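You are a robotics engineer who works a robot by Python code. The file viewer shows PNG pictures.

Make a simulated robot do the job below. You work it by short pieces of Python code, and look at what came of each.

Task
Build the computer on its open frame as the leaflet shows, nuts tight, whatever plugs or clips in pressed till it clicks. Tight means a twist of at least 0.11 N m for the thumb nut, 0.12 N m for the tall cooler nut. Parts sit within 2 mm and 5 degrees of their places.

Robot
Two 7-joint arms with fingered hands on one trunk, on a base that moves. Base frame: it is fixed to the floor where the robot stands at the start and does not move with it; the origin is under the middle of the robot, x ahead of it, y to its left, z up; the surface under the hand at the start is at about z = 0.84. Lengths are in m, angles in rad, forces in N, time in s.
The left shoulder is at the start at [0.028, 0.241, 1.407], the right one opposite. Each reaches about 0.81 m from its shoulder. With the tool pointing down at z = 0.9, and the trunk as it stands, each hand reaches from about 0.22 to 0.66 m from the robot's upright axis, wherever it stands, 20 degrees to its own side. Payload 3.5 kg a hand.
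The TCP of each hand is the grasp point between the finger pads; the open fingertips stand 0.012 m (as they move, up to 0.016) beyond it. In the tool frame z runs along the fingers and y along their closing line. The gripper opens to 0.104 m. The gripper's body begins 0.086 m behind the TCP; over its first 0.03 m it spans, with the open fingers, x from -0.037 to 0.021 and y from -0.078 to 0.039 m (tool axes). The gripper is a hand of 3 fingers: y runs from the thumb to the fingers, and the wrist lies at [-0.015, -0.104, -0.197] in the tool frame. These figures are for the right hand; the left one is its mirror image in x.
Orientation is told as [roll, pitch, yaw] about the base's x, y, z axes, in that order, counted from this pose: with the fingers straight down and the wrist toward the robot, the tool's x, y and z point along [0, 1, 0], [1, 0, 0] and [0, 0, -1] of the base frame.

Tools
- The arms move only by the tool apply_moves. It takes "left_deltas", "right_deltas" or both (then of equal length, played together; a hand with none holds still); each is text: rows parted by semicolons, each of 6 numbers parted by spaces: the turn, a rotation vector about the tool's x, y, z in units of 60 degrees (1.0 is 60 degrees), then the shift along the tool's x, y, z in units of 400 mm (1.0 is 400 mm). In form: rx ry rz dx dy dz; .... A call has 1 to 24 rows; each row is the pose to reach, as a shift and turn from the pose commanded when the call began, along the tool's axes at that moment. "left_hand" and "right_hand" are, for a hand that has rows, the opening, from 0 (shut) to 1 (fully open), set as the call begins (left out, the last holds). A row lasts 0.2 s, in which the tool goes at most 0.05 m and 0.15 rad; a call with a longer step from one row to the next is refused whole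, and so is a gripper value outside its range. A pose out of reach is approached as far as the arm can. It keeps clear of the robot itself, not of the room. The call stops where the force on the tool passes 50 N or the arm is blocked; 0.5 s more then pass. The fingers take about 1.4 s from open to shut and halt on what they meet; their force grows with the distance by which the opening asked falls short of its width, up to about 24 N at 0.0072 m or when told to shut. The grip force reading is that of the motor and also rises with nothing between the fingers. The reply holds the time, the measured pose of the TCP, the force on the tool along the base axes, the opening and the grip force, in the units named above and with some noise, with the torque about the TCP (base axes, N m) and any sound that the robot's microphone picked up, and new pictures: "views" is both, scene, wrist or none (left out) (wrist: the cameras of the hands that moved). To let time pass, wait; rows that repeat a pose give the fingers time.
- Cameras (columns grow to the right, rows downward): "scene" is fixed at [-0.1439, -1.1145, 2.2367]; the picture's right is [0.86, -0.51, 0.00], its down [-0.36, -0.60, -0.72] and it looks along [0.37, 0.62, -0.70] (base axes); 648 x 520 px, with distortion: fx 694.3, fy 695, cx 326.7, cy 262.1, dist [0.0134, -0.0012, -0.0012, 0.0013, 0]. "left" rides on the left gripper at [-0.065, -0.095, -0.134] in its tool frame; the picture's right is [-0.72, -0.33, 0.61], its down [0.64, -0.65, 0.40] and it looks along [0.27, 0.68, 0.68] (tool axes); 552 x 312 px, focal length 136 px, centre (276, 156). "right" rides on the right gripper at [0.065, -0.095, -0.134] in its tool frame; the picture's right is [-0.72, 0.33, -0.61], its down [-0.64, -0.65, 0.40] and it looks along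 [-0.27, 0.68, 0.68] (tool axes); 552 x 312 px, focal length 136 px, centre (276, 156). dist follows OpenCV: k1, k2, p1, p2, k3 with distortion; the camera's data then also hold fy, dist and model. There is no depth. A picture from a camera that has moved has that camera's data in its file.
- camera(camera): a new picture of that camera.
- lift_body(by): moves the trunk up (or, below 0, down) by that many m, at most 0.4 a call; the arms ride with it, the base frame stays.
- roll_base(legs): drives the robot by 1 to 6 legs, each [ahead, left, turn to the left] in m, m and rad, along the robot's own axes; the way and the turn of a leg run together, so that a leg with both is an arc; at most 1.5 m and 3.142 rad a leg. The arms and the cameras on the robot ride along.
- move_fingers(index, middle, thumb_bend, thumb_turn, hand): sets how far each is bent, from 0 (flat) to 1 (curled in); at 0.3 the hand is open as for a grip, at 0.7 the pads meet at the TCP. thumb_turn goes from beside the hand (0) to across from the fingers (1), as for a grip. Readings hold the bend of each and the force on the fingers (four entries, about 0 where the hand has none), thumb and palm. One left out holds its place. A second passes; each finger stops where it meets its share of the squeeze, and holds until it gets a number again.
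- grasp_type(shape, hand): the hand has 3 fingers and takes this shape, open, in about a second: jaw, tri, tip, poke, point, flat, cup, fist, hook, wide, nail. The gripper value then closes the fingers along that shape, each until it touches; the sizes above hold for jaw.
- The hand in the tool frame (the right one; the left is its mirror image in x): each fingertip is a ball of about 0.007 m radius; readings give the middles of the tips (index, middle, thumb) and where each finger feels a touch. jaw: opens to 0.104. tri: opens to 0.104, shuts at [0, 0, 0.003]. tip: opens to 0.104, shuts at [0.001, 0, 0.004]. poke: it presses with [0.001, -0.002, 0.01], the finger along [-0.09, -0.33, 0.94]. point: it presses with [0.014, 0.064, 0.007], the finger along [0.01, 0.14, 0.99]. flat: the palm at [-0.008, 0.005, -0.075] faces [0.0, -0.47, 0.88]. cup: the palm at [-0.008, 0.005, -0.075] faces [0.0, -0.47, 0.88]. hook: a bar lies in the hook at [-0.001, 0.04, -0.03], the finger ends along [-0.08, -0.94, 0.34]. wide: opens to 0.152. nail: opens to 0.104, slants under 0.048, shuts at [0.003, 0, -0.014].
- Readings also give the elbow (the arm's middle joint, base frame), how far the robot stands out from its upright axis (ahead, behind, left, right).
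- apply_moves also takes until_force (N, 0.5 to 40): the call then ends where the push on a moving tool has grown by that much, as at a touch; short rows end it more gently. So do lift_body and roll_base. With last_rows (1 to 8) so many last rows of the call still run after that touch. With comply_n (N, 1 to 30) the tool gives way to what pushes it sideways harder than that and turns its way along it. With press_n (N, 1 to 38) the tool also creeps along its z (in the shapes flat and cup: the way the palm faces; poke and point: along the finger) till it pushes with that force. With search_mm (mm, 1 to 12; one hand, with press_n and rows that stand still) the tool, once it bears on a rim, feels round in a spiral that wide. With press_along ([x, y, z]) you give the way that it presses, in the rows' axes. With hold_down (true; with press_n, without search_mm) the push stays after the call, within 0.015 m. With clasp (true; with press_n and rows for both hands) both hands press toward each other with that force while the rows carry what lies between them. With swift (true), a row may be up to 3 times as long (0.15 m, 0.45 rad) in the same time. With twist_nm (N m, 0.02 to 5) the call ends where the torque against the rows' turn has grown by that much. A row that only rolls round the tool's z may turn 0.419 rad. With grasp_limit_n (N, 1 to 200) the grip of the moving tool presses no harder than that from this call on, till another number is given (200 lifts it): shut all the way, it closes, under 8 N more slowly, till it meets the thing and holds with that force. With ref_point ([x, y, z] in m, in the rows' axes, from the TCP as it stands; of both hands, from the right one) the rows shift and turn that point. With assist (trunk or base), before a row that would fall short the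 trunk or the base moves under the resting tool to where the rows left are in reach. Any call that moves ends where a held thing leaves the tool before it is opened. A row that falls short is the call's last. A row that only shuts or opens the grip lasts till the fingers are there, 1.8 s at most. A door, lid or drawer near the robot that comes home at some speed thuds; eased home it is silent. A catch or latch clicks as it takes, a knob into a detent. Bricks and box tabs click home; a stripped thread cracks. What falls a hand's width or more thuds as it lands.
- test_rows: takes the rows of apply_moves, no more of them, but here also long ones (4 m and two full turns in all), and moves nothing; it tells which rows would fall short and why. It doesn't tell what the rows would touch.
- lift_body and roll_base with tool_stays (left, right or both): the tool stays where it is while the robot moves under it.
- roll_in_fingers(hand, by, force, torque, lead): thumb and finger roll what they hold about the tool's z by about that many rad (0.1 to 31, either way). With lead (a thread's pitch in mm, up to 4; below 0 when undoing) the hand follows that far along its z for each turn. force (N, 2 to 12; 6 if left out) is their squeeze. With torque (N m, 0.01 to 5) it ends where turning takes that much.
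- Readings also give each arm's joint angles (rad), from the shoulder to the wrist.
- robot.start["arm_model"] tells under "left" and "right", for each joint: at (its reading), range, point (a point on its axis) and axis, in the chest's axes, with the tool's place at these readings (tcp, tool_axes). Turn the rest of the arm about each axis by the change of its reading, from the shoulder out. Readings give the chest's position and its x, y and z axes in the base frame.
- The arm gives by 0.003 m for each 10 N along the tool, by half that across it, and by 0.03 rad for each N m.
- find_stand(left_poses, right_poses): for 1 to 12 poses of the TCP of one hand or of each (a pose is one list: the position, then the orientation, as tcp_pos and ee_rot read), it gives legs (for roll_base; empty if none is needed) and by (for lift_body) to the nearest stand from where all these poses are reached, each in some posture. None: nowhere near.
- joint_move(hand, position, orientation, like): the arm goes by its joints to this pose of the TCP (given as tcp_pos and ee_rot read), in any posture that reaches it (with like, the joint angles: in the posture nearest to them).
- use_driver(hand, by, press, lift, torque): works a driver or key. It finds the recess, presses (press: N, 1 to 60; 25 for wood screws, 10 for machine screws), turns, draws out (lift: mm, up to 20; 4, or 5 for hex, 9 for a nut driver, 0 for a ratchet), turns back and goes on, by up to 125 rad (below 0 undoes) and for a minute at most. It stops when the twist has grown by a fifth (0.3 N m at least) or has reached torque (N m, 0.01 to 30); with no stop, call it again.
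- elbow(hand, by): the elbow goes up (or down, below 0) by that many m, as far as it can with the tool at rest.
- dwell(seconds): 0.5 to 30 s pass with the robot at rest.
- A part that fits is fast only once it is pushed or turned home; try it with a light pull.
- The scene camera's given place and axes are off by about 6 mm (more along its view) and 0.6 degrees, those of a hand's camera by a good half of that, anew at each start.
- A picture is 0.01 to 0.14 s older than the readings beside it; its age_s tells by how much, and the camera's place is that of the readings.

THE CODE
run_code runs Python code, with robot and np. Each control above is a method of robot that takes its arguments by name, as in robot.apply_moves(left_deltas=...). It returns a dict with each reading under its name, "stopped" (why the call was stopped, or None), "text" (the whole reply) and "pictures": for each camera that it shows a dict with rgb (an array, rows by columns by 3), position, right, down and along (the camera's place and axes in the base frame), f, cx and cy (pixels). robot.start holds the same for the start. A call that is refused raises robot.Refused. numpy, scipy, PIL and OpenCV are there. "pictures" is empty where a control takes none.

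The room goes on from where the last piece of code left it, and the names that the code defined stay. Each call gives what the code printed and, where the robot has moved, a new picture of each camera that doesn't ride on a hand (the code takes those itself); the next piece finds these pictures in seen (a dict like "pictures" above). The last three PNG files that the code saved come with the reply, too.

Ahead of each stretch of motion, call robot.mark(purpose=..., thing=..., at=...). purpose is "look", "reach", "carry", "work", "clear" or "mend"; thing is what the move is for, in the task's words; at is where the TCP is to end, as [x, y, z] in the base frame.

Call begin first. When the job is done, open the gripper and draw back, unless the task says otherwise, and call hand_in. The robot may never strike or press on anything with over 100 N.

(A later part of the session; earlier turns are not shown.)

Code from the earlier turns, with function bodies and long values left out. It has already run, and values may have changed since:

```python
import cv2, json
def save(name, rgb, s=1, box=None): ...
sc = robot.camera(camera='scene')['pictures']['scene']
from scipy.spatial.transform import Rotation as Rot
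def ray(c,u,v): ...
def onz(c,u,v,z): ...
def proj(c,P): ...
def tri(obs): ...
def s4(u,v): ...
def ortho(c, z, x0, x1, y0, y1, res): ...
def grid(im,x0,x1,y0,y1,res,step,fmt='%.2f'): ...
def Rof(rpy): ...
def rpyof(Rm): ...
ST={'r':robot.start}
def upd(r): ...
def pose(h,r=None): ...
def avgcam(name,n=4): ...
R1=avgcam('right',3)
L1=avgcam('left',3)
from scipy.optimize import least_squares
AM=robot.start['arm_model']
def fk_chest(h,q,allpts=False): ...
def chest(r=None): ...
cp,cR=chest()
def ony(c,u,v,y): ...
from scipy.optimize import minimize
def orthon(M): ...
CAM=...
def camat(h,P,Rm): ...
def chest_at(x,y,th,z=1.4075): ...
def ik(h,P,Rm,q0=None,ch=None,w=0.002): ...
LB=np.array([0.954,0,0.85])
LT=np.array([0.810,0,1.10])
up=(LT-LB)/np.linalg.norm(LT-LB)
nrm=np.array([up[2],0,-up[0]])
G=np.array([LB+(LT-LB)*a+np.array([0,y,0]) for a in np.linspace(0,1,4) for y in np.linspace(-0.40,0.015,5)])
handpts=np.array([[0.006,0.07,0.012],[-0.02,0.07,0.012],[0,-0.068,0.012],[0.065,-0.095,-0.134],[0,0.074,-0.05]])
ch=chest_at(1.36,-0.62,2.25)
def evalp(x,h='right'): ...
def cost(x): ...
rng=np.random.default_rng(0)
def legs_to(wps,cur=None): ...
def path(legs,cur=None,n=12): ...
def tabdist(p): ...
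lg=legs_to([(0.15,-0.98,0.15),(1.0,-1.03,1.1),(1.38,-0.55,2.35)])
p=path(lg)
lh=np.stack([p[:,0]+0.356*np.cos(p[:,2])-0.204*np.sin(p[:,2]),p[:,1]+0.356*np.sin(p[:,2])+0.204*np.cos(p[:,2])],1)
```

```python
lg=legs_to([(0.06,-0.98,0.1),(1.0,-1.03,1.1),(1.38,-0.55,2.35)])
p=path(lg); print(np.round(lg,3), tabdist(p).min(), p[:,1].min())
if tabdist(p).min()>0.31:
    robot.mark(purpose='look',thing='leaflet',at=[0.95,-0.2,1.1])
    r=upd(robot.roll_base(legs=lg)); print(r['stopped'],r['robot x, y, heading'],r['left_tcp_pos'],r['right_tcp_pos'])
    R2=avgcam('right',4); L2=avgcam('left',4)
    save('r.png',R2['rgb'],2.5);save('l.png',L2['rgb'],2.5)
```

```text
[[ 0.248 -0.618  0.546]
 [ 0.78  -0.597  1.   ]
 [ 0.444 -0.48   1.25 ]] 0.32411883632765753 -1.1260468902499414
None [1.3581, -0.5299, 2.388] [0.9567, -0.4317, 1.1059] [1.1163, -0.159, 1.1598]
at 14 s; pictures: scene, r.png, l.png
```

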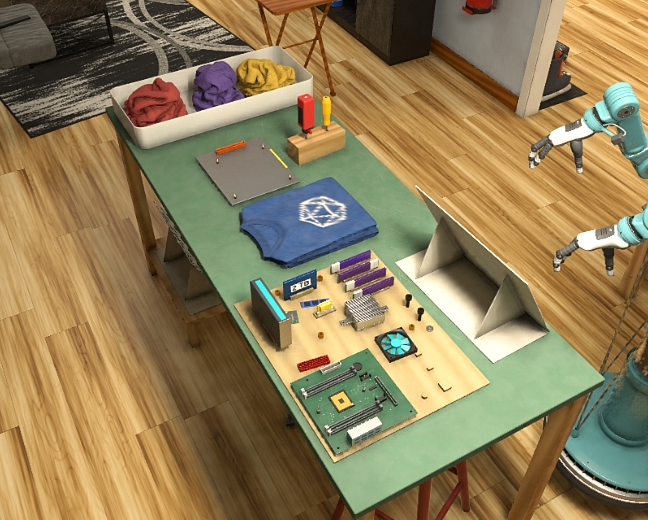

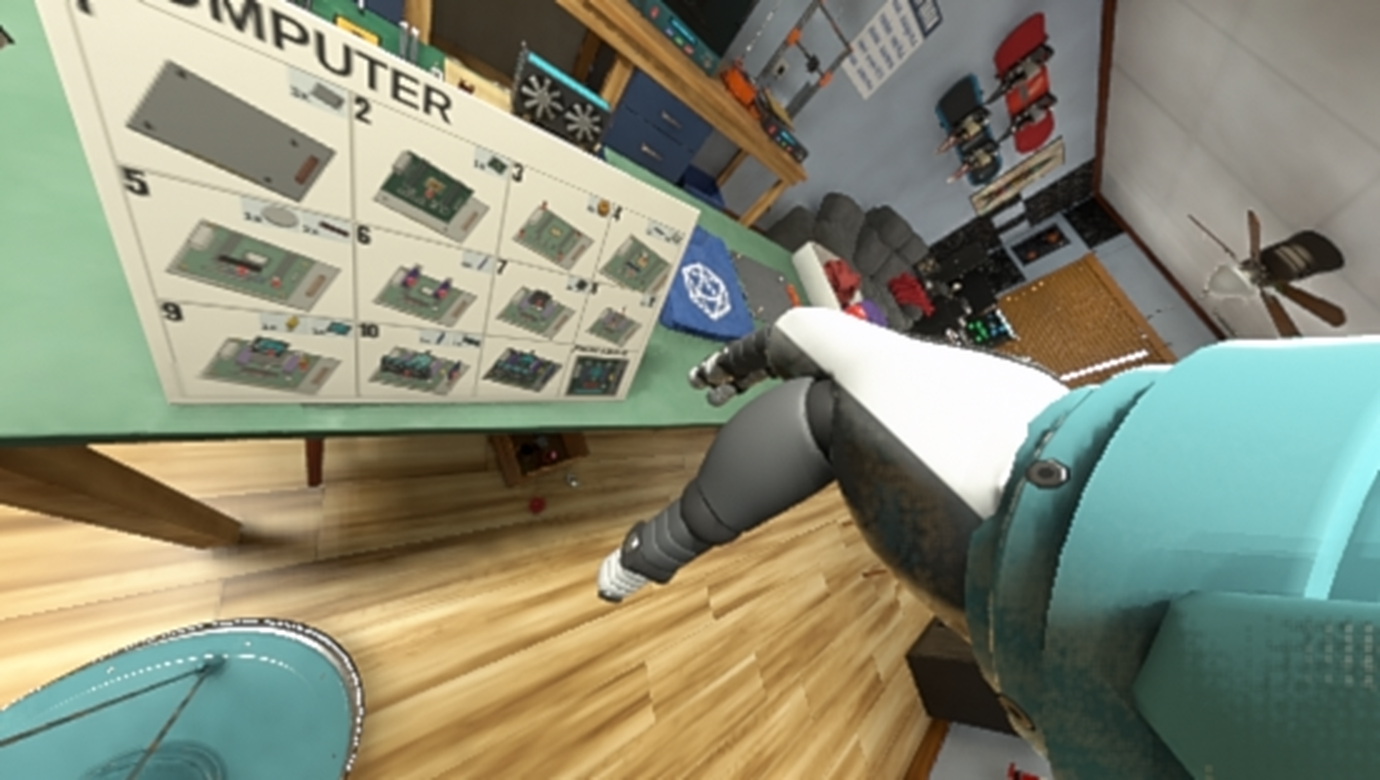

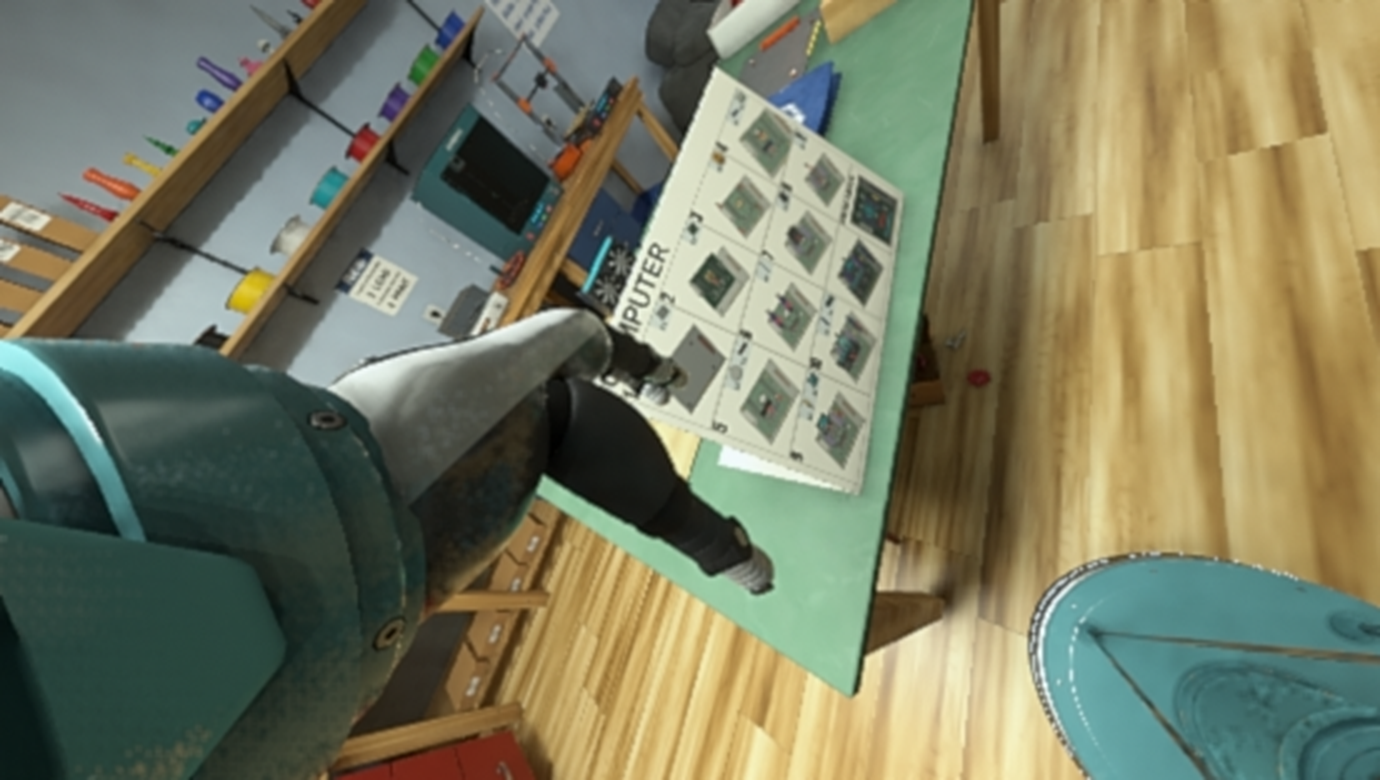

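```python
sc1=avgcam('scene',10)
import pickle
def q(u,v,s=2.5): return (u+0.5)/s-0.5,(v+0.5)/s-0.5
print(tri([(R2,*q(700,208)),(L2,*q(716,68))]),tri([(R2,*q(626,401)),(L2,*q(903,192))]),tri([(R2,*q(169,402)),(L2,*q(860,493))]))
print(tri([(R2,*q(136,182)),(L2,*q(719,427))]),tri([(R2,*q(363,110)),(L2,*q(666,301))]))
def rect(c,O,ex,ey,W,H,res):
    a=np.arange(0,W,res);b=np.arange(0,H,res);A,Bb=np.meshgrid(a,b)
    P=O+A.ravel()[:,None]*ex+Bb.ravel()[:,None]*ey
    uv=proj(c,P); dep=(P-np.array(c['position']))@np.array(c['along']); uv[dep<0.005]=-100
    return np.clip(cv2.remap(np.asarray(c['rgb']).astype(np.float32),uv[:,0].reshape(A.shape).astype(np.float32),uv[:,1].reshape(A.shape).astype(np.float32),cv2.INTER_LANCZOS4),0,255).astype(np.uint8)
O=LT+np.array([0,-0.415,0])+up*0.01
save('a.png',rect(R2,O,np.array([0,1.,0]),-up,0.445,0.31,0.0003))
save('b.png',rect(L2,O,np.array([0,1.,0]),-up,0.445,0.31,0.0003))
save('c.png',sc1['rgb'],7,(185,85,365,215))
```

```text
(array([0.8045, 0.0111, 1.1058]), [0.0009, 0.0009]) (array([0.9556, 0.0129, 0.8542]), [0.0026, 0.0026]) (array([ 0.9651, -0.4003,  0.8633]), [0.0009, 0.0009])
(array([ 0.8785, -0.3891,  1.0011]), [0.0007, 0.0007]) (array([ 0.8258, -0.2905,  1.0684]), [0.0008, 0.0008])
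at 14 s; pictures: a.png, b.png, c.png
```

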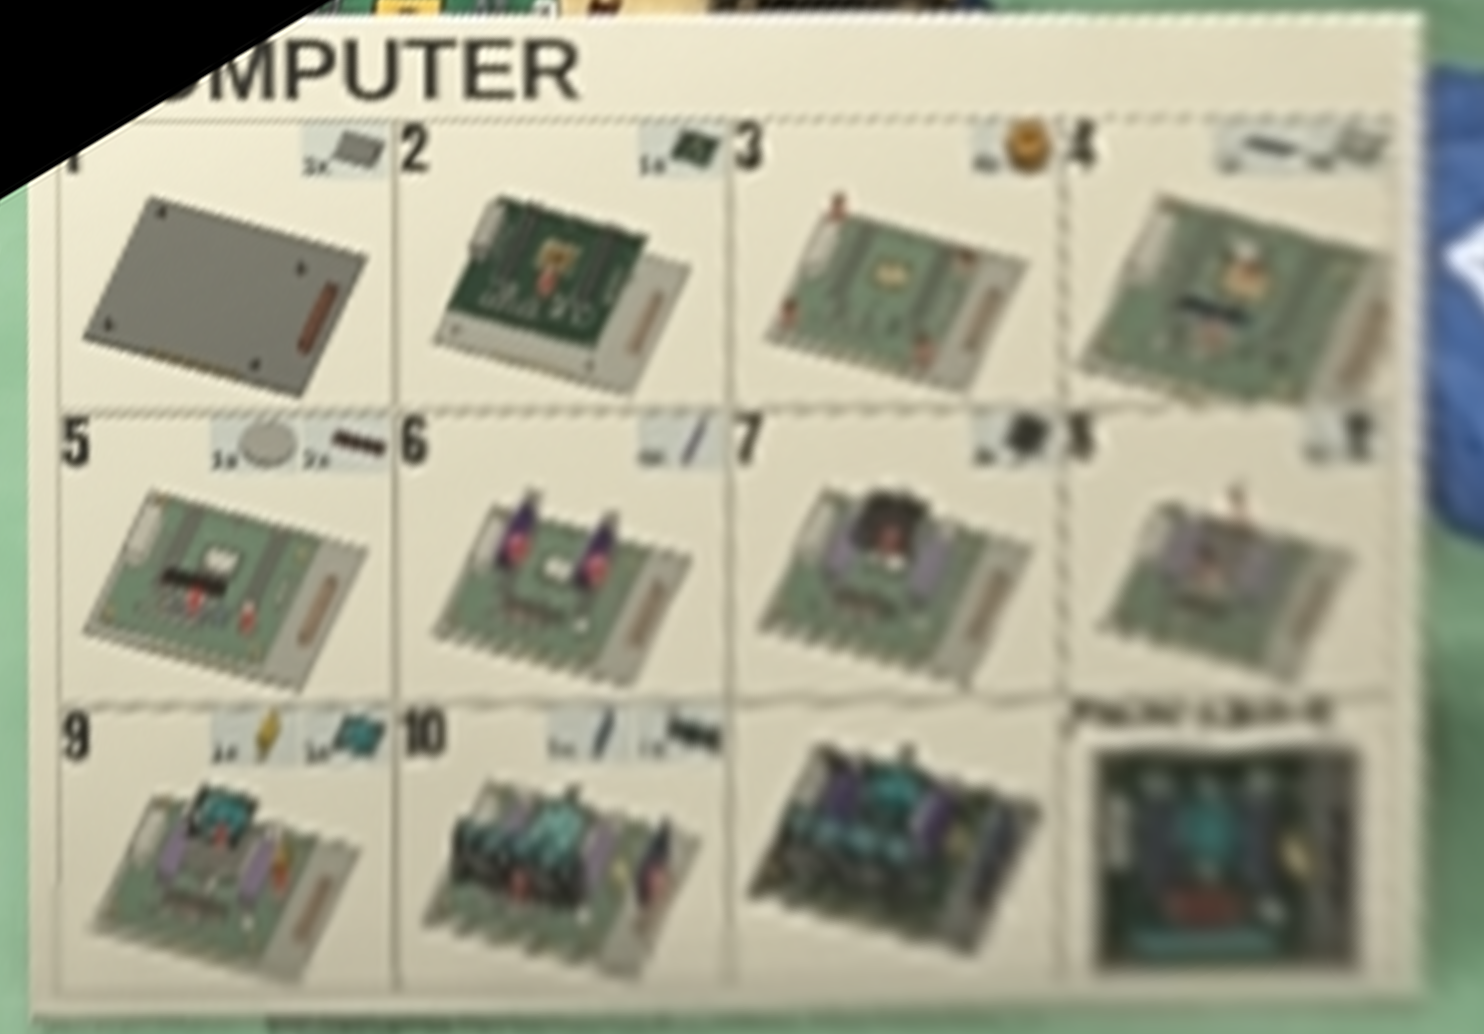

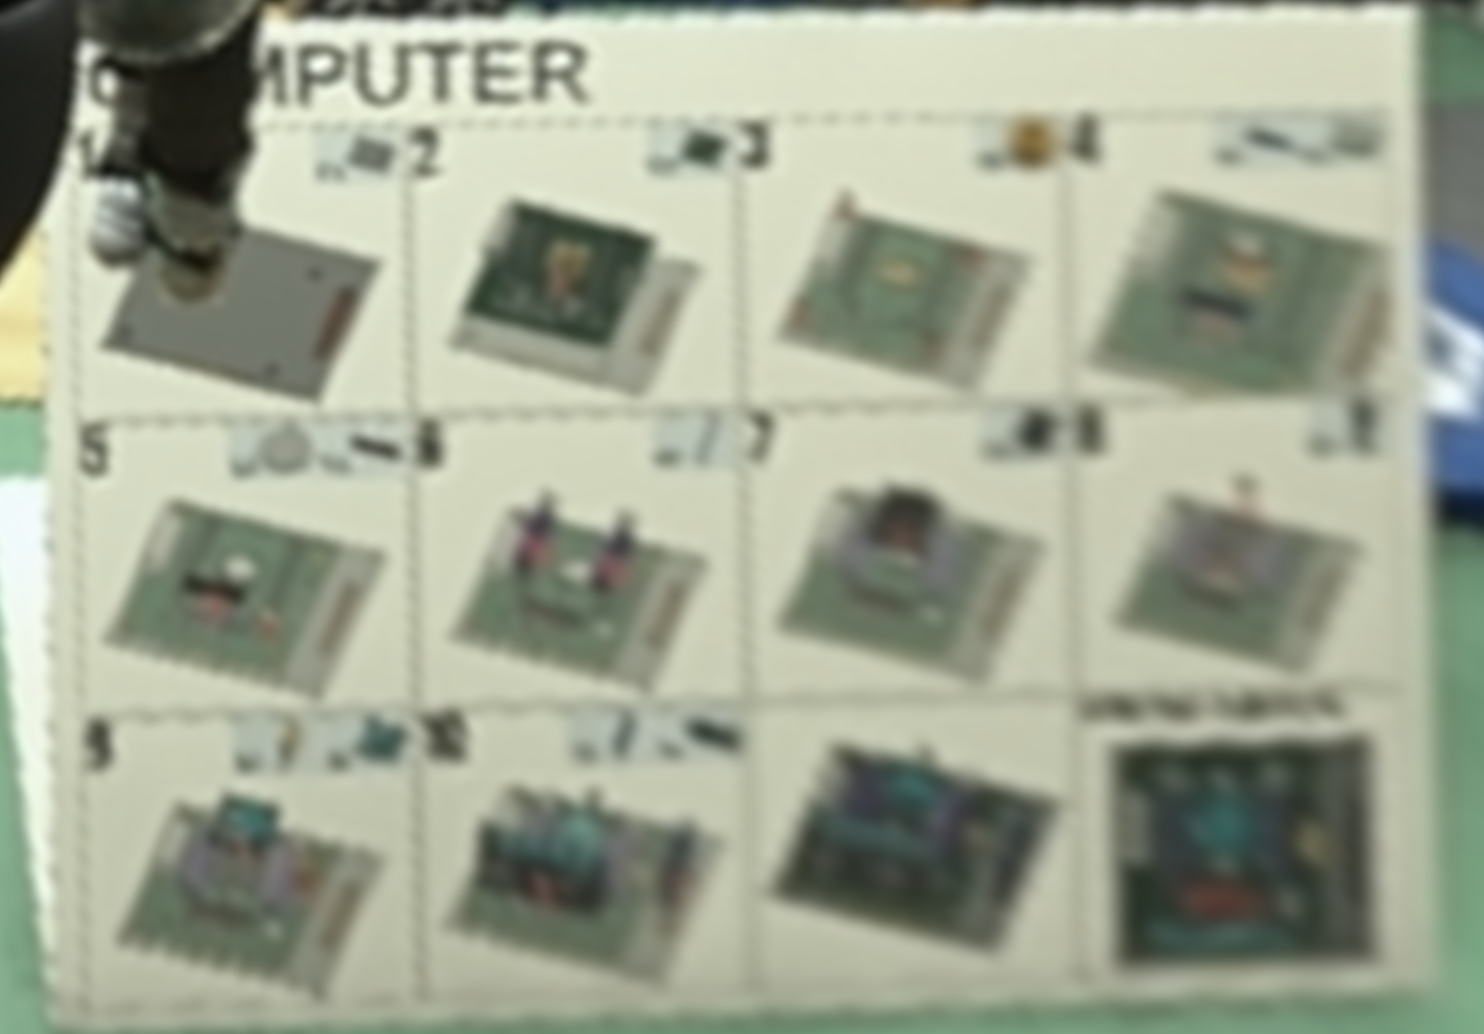

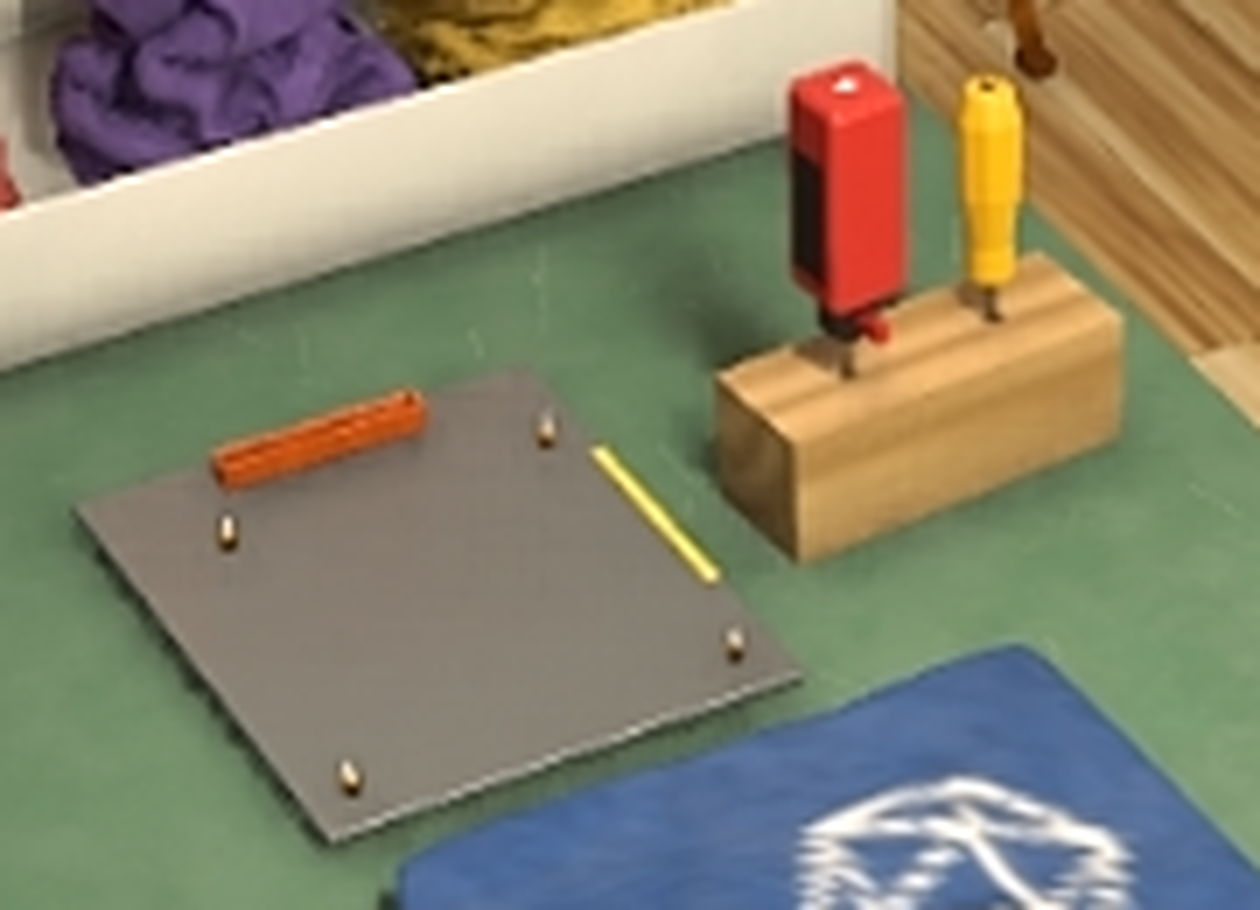

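```python
nrm=np.array([0.866,0,0.5]); up=np.array([-0.5,0,0.866]); DL=1.258
O=np.array([0.8045,-0.415,1.1058])+up*0.005; O=O+nrm*(1.254-O@nrm)
def Lp(a,b): return O+np.array([0,a,0])-up*b
hp=np.array([[0.024,0.074,0.012],[-0.028,0.074,0.012],[0.012,-0.068,0.012],[-0.012,-0.068,0.012],[0.024,0.074,-0.05],[0.08,-0.095,-0.125],[0.08,-0.08,-0.14],[0.03,-0.104,-0.197],[0.03,0,-0.09]])
def clear_(P,Rm):
    W=hp@Rm.T+P; d1=W@nrm-DL
    d2=np.hypot(np.maximum(W[:,0]-0.978,0),np.maximum(W[:,2]-0.85,0))
    return min(d1.min(),d2.min())
def view(P,Rm,a,b,w=0.105,hh=0.088):
    G=np.array([Lp(a+i*w/2,b+j*hh/2) for i in(-1,0,1) for j in(-1,0,1)])
    c=camat('right',P,Rm);uv=proj(c,G);dep=(G-c['position'])@c['along']
    pen=np.sum(np.maximum(0,6-uv[:,0])**2+np.maximum(0,6-uv[:,1])**2+np.maximum(0,uv[:,1]-306)**2+np.maximum(0,np.minimum(uv[:,0]-232,uv[:,1]-112))**2+np.maximum(0,uv[:,0]-520)**2)*1e-3+np.sum(np.maximum(0,0.02-dep))*100
    J=np.stack([(proj(c,G+1e-3*np.array([0,1,0]))-uv),(proj(c,G+1e-3*up)-uv)],2); sv=np.linalg.svd(J,compute_uv=False)[:,1]
    return pen,sv
for (a,b) in [(0.368,0.254)]:
  for yaw in (1.6,1.9,2.2,2.5):
    def cost(x):
        Rm=Rof([x[3],x[4],yaw]); pen,sv=view(x[:3],Rm,a,b); return pen+np.mean(1/sv**2)+1e4*max(0,0.03-clear_(x[:3],Rm))**2+0.02*(x[3]**2+x[4]**2)
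    x0=np.r_[Lp(a,b)+nrm*0.1+[0,0.05,0],0,0]
    s=minimize(cost,x0,method='Nelder-Mead',options=dict(maxiter=1500,initial_simplex=np.vstack([x0,x0+np.diag([.03,.03,.03,.3,.3])])));x=s.x;Rm=Rof([x[3],x[4],yaw])
    pen,sv=view(x[:3],Rm,a,b)
    out=[]
    for dz in (0,-0.15):
        cp,cR=chest(); qq,e=ik('right',x[:3],Rm,ch=(cp+[0,0,dz],cR)); out.append(round(e,3))
    print(yaw,x,round(pen,3),sv.min().round(2),sv.mean().round(2),round(clear_(x[:3],Rm),3),out,qq.round(2))
```

```text
1.6 [1.0324 0.0404 0.8372 1.0341 0.2884] 0.003 0.76 1.03 0.03 [np.float64(0.03), np.float64(0.0)] [ 0.42 -0.1   0.25  1.17  0.33 -0.66  0.85]
1.9 [ 1.0006  0.0593  0.9091  0.6471 -0.6237] 0.001 0.73 1.23 0.03 [np.float64(0.019), np.float64(0.0)] [ 0.4  -0.03 -0.02  1.23 -0.09 -0.21  0.59]
2.2 [ 1.0216  0.062   0.8905  0.1481 -0.4333] 0.001 0.74 1.25 0.03 [np.float64(0.001), np.float64(0.0)] [ 0.5   0.14 -0.3   1.31 -0.16 -0.72  0.63]
2.5 [ 1.0162  0.0762  0.9151 -0.0327 -0.4926] 0.003 0.75 1.1 0.03 [np.float64(0.0), np.float64(0.0)] [ 0.57  0.25 -0.37  1.31  0.09 -0.64  0.3 ]
at 14 s; pictures: none, as the robot has not moved
```

```python
def view2(P,Rm,a,b,w=0.09,hh=0.078): return view(P,Rm,a,b,w,hh)
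a,b=0.368,0.257
res=[]
for k in range(16):
    rp=np.array([rng.normal()*0.4,-rng.uniform(0,1.3),rng.uniform(1.2,2.4)])
    def unpack(x):
        Rm=Rof(x[3:]); return x[:3]-Rm@CAM['right'][0],Rm
    def cost(x):
        P,Rm=unpack(x); pen,sv=view2(P,Rm,a,b); return pen+np.mean(1/sv**2)+1e4*max(0,0.028-clear_(P,Rm))**2
    x0=np.r_[Lp(a,b)-Rof(rp)@np.array([0.07,0.035,0.08]),rp]
    s=minimize(cost,x0,method='SLSQP',options=dict(maxiter=150));x=s.x;P,Rm=unpack(x)
    pen,sv=view2(P,Rm,a,b); out=[]
    for dz in (0,-0.15):
        cp,cR=chest(); qq,e=ik('right',P,Rm,ch=(cp+[0,0,dz],cR)); out.append(float(round(e,3)))
    print(P,rpyof(Rm),round(pen,3),sv.min().round(2),sv.mean().round(2),round(clear_(P,Rm),3),out,qq.round(2))
```

```text
[1.1358 0.0399 0.9249] [ 0.7068 -1.1799 -0.0412] 55.211 1.29 2.54 -0.001 [0.14, 0.08] [ 0.9  -0.3  -0.21  0.2  -1.59 -2.01  2.21]
[ 1.0646 -0.0575  0.8243] [0.4195 0.6384 1.6212] 0.002 0.85 1.23 0.028 [0.006, 0.0] [ 0.54 -0.08  0.07  1.23  0.1  -1.48  0.99]
[1.0175 0.0608 0.8834] [ 0.1305 -0.4821  2.1199] 0.001 0.82 1.42 0.028 [0.008, 0.0] [ 0.5   0.11 -0.35  1.27 -0.4  -0.71  0.87]
[378.2377 594.5405 552.0759] [ 2.0931 -0.0466 -1.439 ] 114039.126 0.0 0.0 602.124 [893.084, 893.177] [ 2.76  0.89  0.05  0.22 -0.1   0.06 -0.22]
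[ 1.0249 -0.0004  1.0902] [-3.0525  0.971   1.247 ] 0.361 0.44 0.76 0.11 [0.065, 0.025] [ 1.21 -0.4  -1.35  0.22 -0.32 -1.74 -1.24]
[ 0.9898 -0.1951  1.0159] [2.1238 0.2285 2.91  ] 0.053 0.74 0.97 0.028 [0.043, 0.0] [ 0.59 -0.37  0.65  0.92  1.21 -1.62  0.25]
[1.0236 0.0387 0.9133] [ 0.6401 -0.8341  1.5505] 0.002 0.69 1.41 0.03 [0.024, 0.0] [ 0.56  0.28 -0.94  1.22 -1.1  -1.06  2.2 ]
[0.9738 0.0149 0.9773] [-1.5029 -1.5688 -1.8044] 0.007 0.66 1.19 0.028 [0.084, 0.012] [ 0.81  0.07 -0.41  0.21 -0.05  1.29  0.46]
[ 1.0467 -0.091   0.8249] [0.2398 0.7977 1.1627] 0.001 0.89 1.48 0.028 [0.008, 0.0] [ 0.56 -0.19  0.1   1.2  -0.03 -1.59  1.38]
[ 0.9657 -0.1555  0.9464] [-1.4457  0.6117 -1.1819] 0.001 0.84 1.41 0.028 [0.018, 0.0] [ 0.8  -0.4   0.69  1.04  0.37 -1.9   2.49]
code11:10: RuntimeWarning: divide by zero encountered in divide
  P,Rm=unpack(x); pen,sv=view2(P,Rm,a,b); return pen+np.mean(1/sv**2)+1e4*max(0,0.028-clear_(P,Rm))**2
[ 6.4993e+07 -2.1018e+08 -7.5032e+07] [0.0036 0.1467 0.3009] 104450064752.182 0.0 0.0 18767747.858 [232445260.786, 232445261.199] [-0.03  0.84 -1.    2.13  0.13 -1.92  0.42]
[0.9764 0.0141 1.0402] [-2.5935  0.4051  2.8536] 0.054 0.78 1.09 0.028 [0.045, 0.0] [ 0.96  0.17 -1.61  0.89 -1.17 -1.21 -0.24]
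[1.0175 0.0608 0.8834] [ 0.1304 -0.482   2.1201] 0.001 0.82 1.42 0.028 [0.008, 0.0] [ 0.5   0.11 -0.35  1.27 -0.4  -0.71  0.87]
[ 812.7797 -266.7727  196.4457] [-2.3181 -0.176   2.1193] 71898.287 0.0 0.0 800.688 [875.099, 875.133] [ 1.35  2.56  1.6   0.28  2.06 -0.06 -2.68]
[0.9987 0.0623 0.8889] [ 0.4115 -0.5881  1.9971] 0.001 0.84 1.39 0.028 [0.023, 0.0] [ 0.44 -0.04 -0.07  1.19 -0.41 -0.35  0.77]
[0.9794 0.0658 0.9193] [ 0.501  -0.6336  2.0586] 0.001 0.83 1.3 0.028 [0.022, 0.0] [ 0.5   0.04 -0.15  1.17 -0.07 -0.28  0.59]
at 14 s; pictures: none, as the robot has not moved
```

```python
from scipy.spatial.transform import Slerp
CMD={}
def sync(h=None):
    for k in ([h] if h else ['left','right']): CMD[k]=pose(k)
def interp(P0,Rm0,wps,step=0.04,astep=0.125,smooth=True,nmin=1,n=None):
    Ps=[P0]+[np.array(w[0],float) for w in wps]; Rs=[Rm0]+[w[1] for w in wps]
    seg=[max(np.linalg.norm(Ps[i+1]-Ps[i])/step,Rot.from_matrix(Rs[i].T@Rs[i+1]).magnitude()/astep,1e-4) for i in range(len(wps))]
    T=np.r_[0,np.cumsum(seg)]; n=n or max(nmin,int(np.ceil(T[-1]-1e-6)))
    ts=np.linspace(0,T[-1],n+1)[1:]; sl=Slerp(T,Rot.from_matrix(np.array(Rs))); Ps=np.array(Ps)
    return [(np.array([np.interp(t,T,Ps[:,k]) for k in range(3)]),sl(min(t,T[-1])).as_matrix()) for t in ts]
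def rows_of(P0,Rm0,ps):
    return '; '.join(' '.join('%.6f'%v for v in np.r_[Rot.from_matrix(Rm0.T@Rm).as_rotvec()/(np.pi/3),Rm0.T@(P-P0)/0.4]) for P,Rm in ps)
def brief(r,h):
    print('t',r['time'],'stop:',r['stopped'],'| P',np.round(r[h+'_tcp_pos'],4),'rpy',np.round(r[h+'_ee_rot'],3),'F',r[h+'_wrist_force'],'T',r[h+'_ft_torque'],'w',r[h+'_gripper_width'],'gf',r[h+'_finger_force'],r[h+'_finger forces'])
    known=set(robot.start.keys())
    for k in r:
        if k not in known and k!='pictures': print('   ',k,':',r[k])
    for ln in r['text'].split('\n'):
        if ln.split(':')[0] not in r and ln.strip(): print('   >',ln)
def play(h,ps,grip=None,quiet=False,**kw):
    while ps:
        part,ps=ps[:24],ps[24:]
        a={h+'_deltas':rows_of(*CMD[h],part)}
        if grip is not None: a[h+'_hand']=float(grip); grip=None
        r=upd(robot.apply_moves(**a,**kw))
        if r['stopped']: sync(h); break
        CMD[h]=part[-1]
    if not quiet: brief(r,h)
    return r
def move(h,wps,grip=None,step=0.04,astep=0.125,nmin=1,hold=0,**kw):
    ps=interp(*CMD[h],wps,step,astep,nmin=nmin); ps+= [ps[-1]]*hold
    return play(h,ps,grip,**kw)
def test(h,wps,step=0.04,astep=0.125):
    ps=interp(*CMD[h],wps,step,astep)
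    if len(ps)>24: ps=interp(*CMD[h],wps,n=24)
    return robot.test_rows(**{h+'_deltas':rows_of(*CMD[h],ps)})['text']
sync()
Rv=Rof([0.13,-0.48,2.12]); off=np.array([1.0175,0.0608,0.8834])-Lp(0.368,0.257)
P4=Lp(0.36,0.085)+off; P12=Lp(0.368,0.257)+off
ps=interp(*CMD['right'],[(P4,Rv),(P12,Rv)]); print([round(float(clear_(*p)),3) for p in ps])
print(test('right',[(P4,Rv),(P12,Rv)]))
```

```text
[0.197, 0.174, 0.15, 0.127, 0.104, 0.081, 0.058, 0.036, 0.028, 0.028, 0.028, 0.028, 0.028]
right hand would fall short: row 13 (row 13: the arm is stretched; short by 0.028 m and 0.0 rad; the last pose is in reach with the trunk moved by -0.1 m; with assist the robot looks for a place from which the rows are in reach)
right fingertips at the last pose, as now bent (base frame): [[0.985, 0.101, 0.909], [0.998, 0.112, 0.906], [1.044, 0.016, 0.855]]
at 14 s; pictures: scene
```

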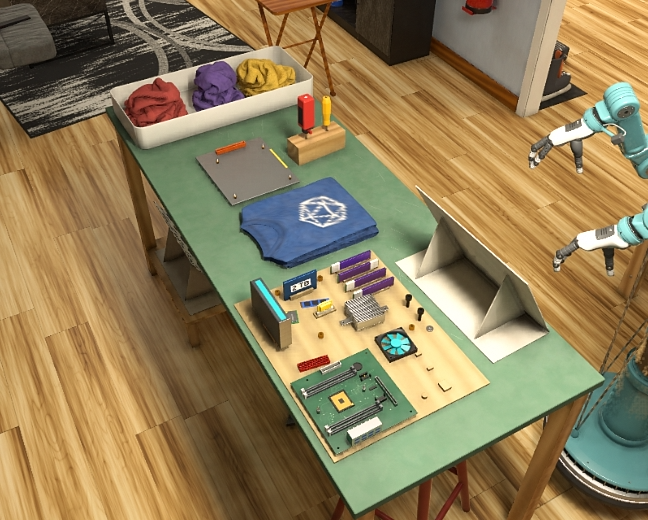

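```python
robot.mark(purpose='look',thing='leaflet',at=P4.tolist())
r=upd(robot.lift_body(by=-0.1,tool_stays='left')); brief(r,'left'); brief(r,'right'); sync()
print(test('right',[(P4,Rv),(P12,Rv)]))
r=move('right',[(P4,Rv)])
V4=avgcam('right',6)
save('r.png',V4['rgb'],2.5)
save('a.png',rect(V4,Lp(0.2,0.02),np.array([0,1.,0]),-up,0.24,0.2,0.00018))
```

```text
t 15.5 stop: None | P [ 0.9568 -0.4322  1.1064] rpy [ 0.    -0.003  2.392] F [0.3, 0.4, -0.2] T [0.0, 0.0, 0.02] w 0.1037 gf 0.0 [0.0, 0.0, 0.0, 0.0, 0.0, 0.0]
    left hand out of reach, approached as far as the arm can : row 1
t 15.5 stop: None | P [ 1.1158 -0.1606  1.139 ] rpy [ 0.    -0.001  2.394] F [-1.1, -0.4, -1.2] T [-0.02, 0.01, 0.02] w 0.1037 gf 0.1 [0.0, 0.1, 0.0, 0.0, 0.1, 0.1]
    left hand out of reach, approached as far as the arm can : row 1
every row is in reach
right fingertips at the last pose, as now bent (base frame): [[0.985, 0.103, 0.907], [0.998, 0.113, 0.905], [1.045, 0.017, 0.853]]
t 17.6 stop: None | P [0.9345 0.0537 1.0318] rpy [ 0.129 -0.477  2.121] F [0.3, 0.5, -0.3] T [-0.01, 0.01, -0.04] w 0.1037 gf 0.0 [0.0, 0.0, 0.0, 0.1, 0.0, 0.1]
    right joints allow a turn about the tool's z of : [0.524, -0.698]
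at 18 s; pictures: scene, r.png, a.png
```

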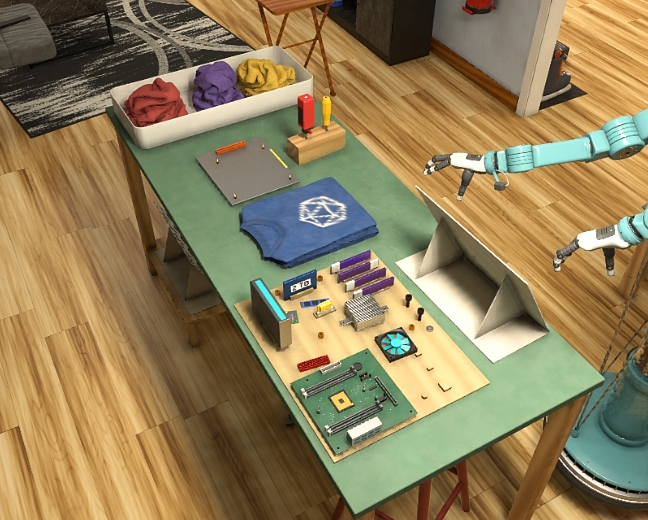

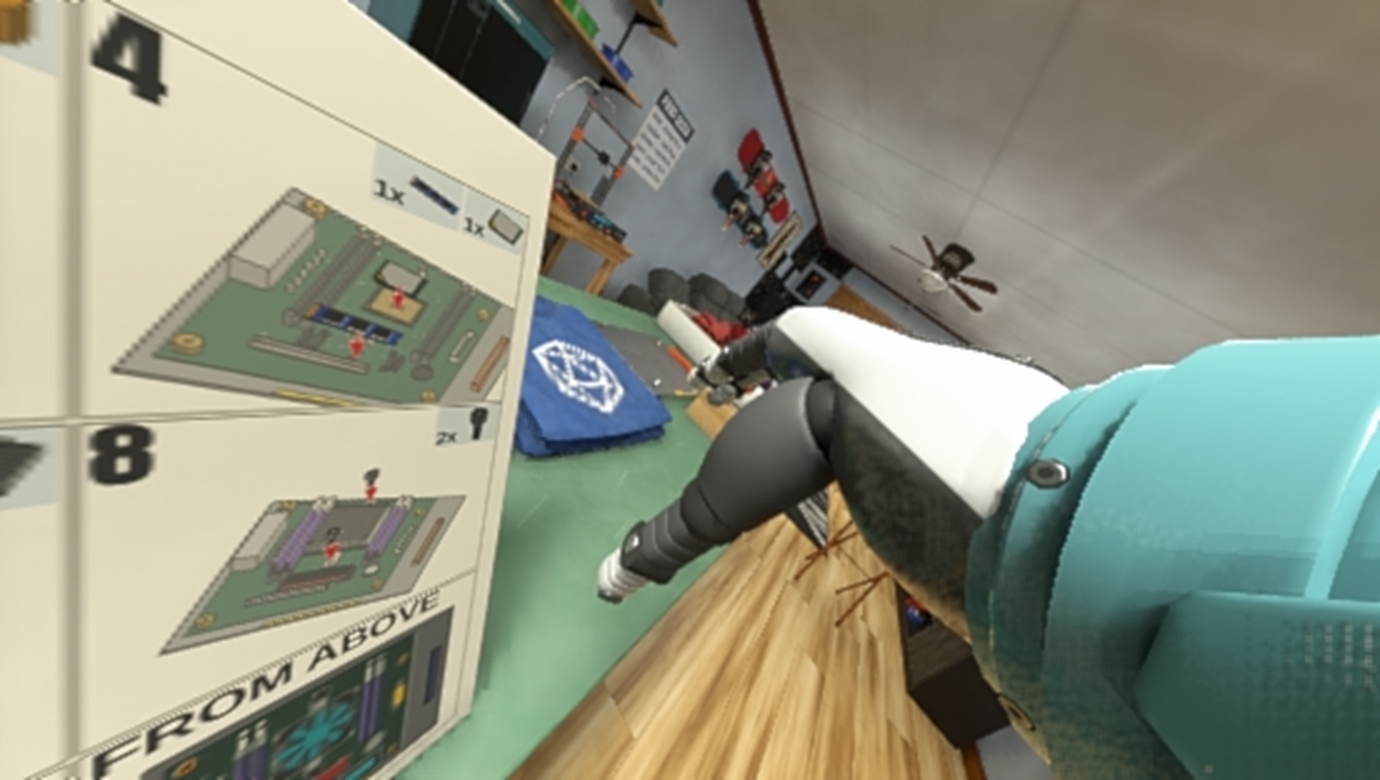

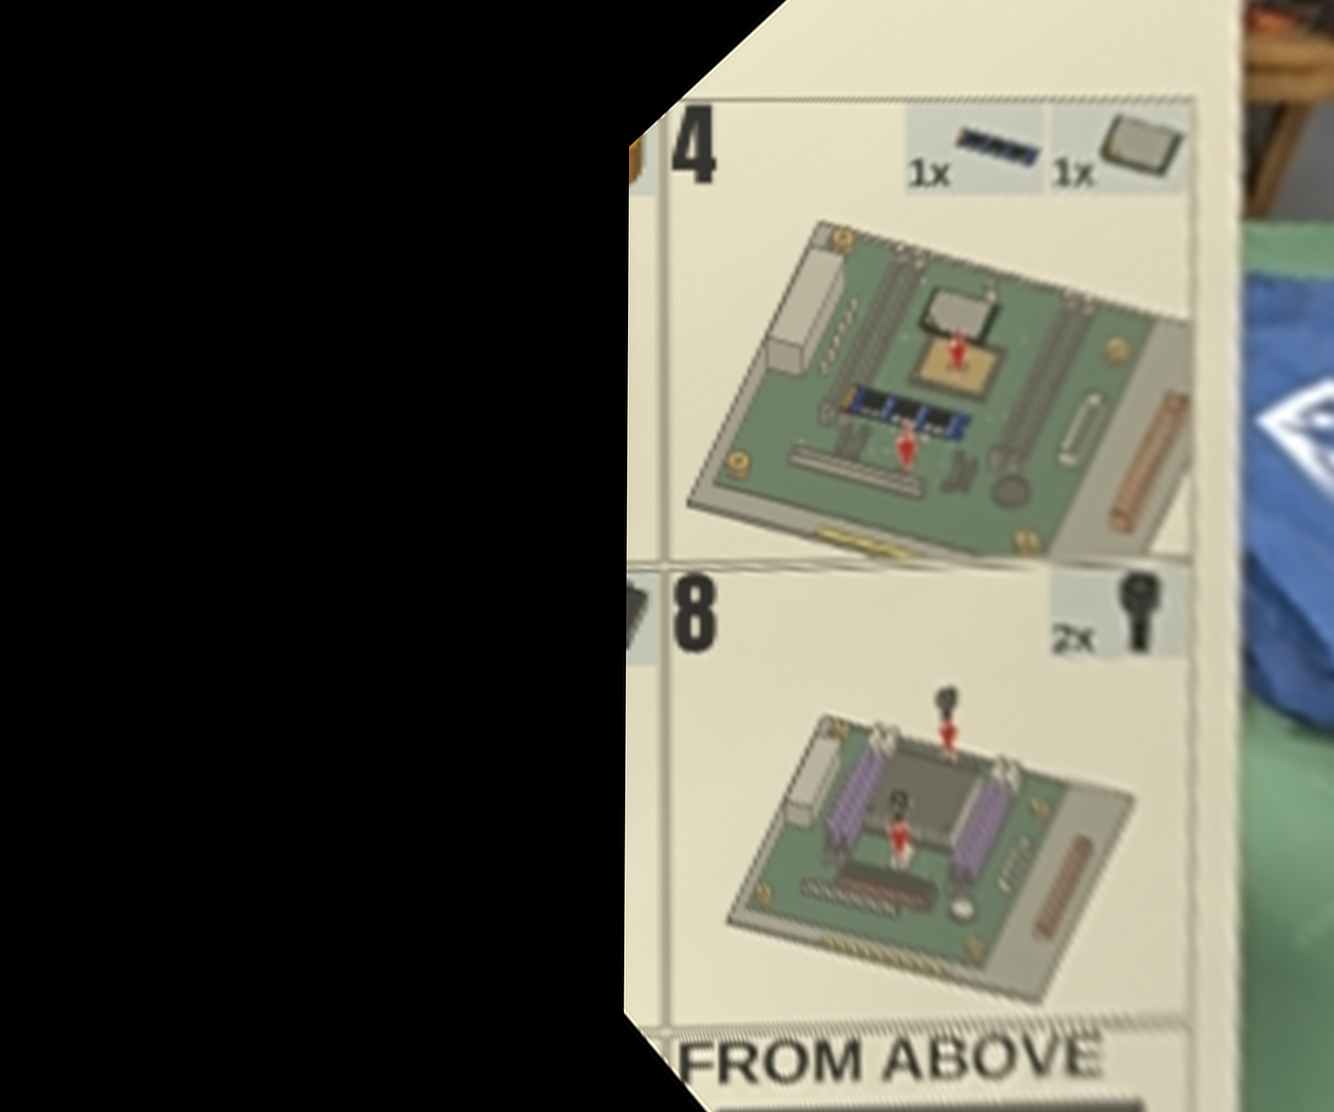

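```python
save('b.png',rect(V4,Lp(0.32,0.035),np.array([0,1.,0]),-up,0.10,0.09,0.00008))
P12=Lp(0.375,0.255)+off
robot.mark(purpose='look',thing='leaflet',at=P12.tolist())
r=move('right',[(P12,Rv)])
V12=avgcam('right',8)
save('r.png',V12['rgb'],2.5)
save('a.png',rect(V12,Lp(0.32,0.205),np.array([0,1.,0]),-up,0.10,0.095,0.00008))
```

```text
t 19.1 stop: None | P [1.0172 0.0694 0.8855] rpy [ 0.129 -0.48   2.122] F [0.1, 0.3, 0.0] T [-0.03, 0.0, 0.0] w 0.1037 gf 0.1 [0.0, 0.0, 0.0, 0.0, 0.1, 0.0]
    right joints allow a turn about the tool's z of : [0.175, -0.349]
at 19 s; pictures: scene, b.png, r.png, a.png
```

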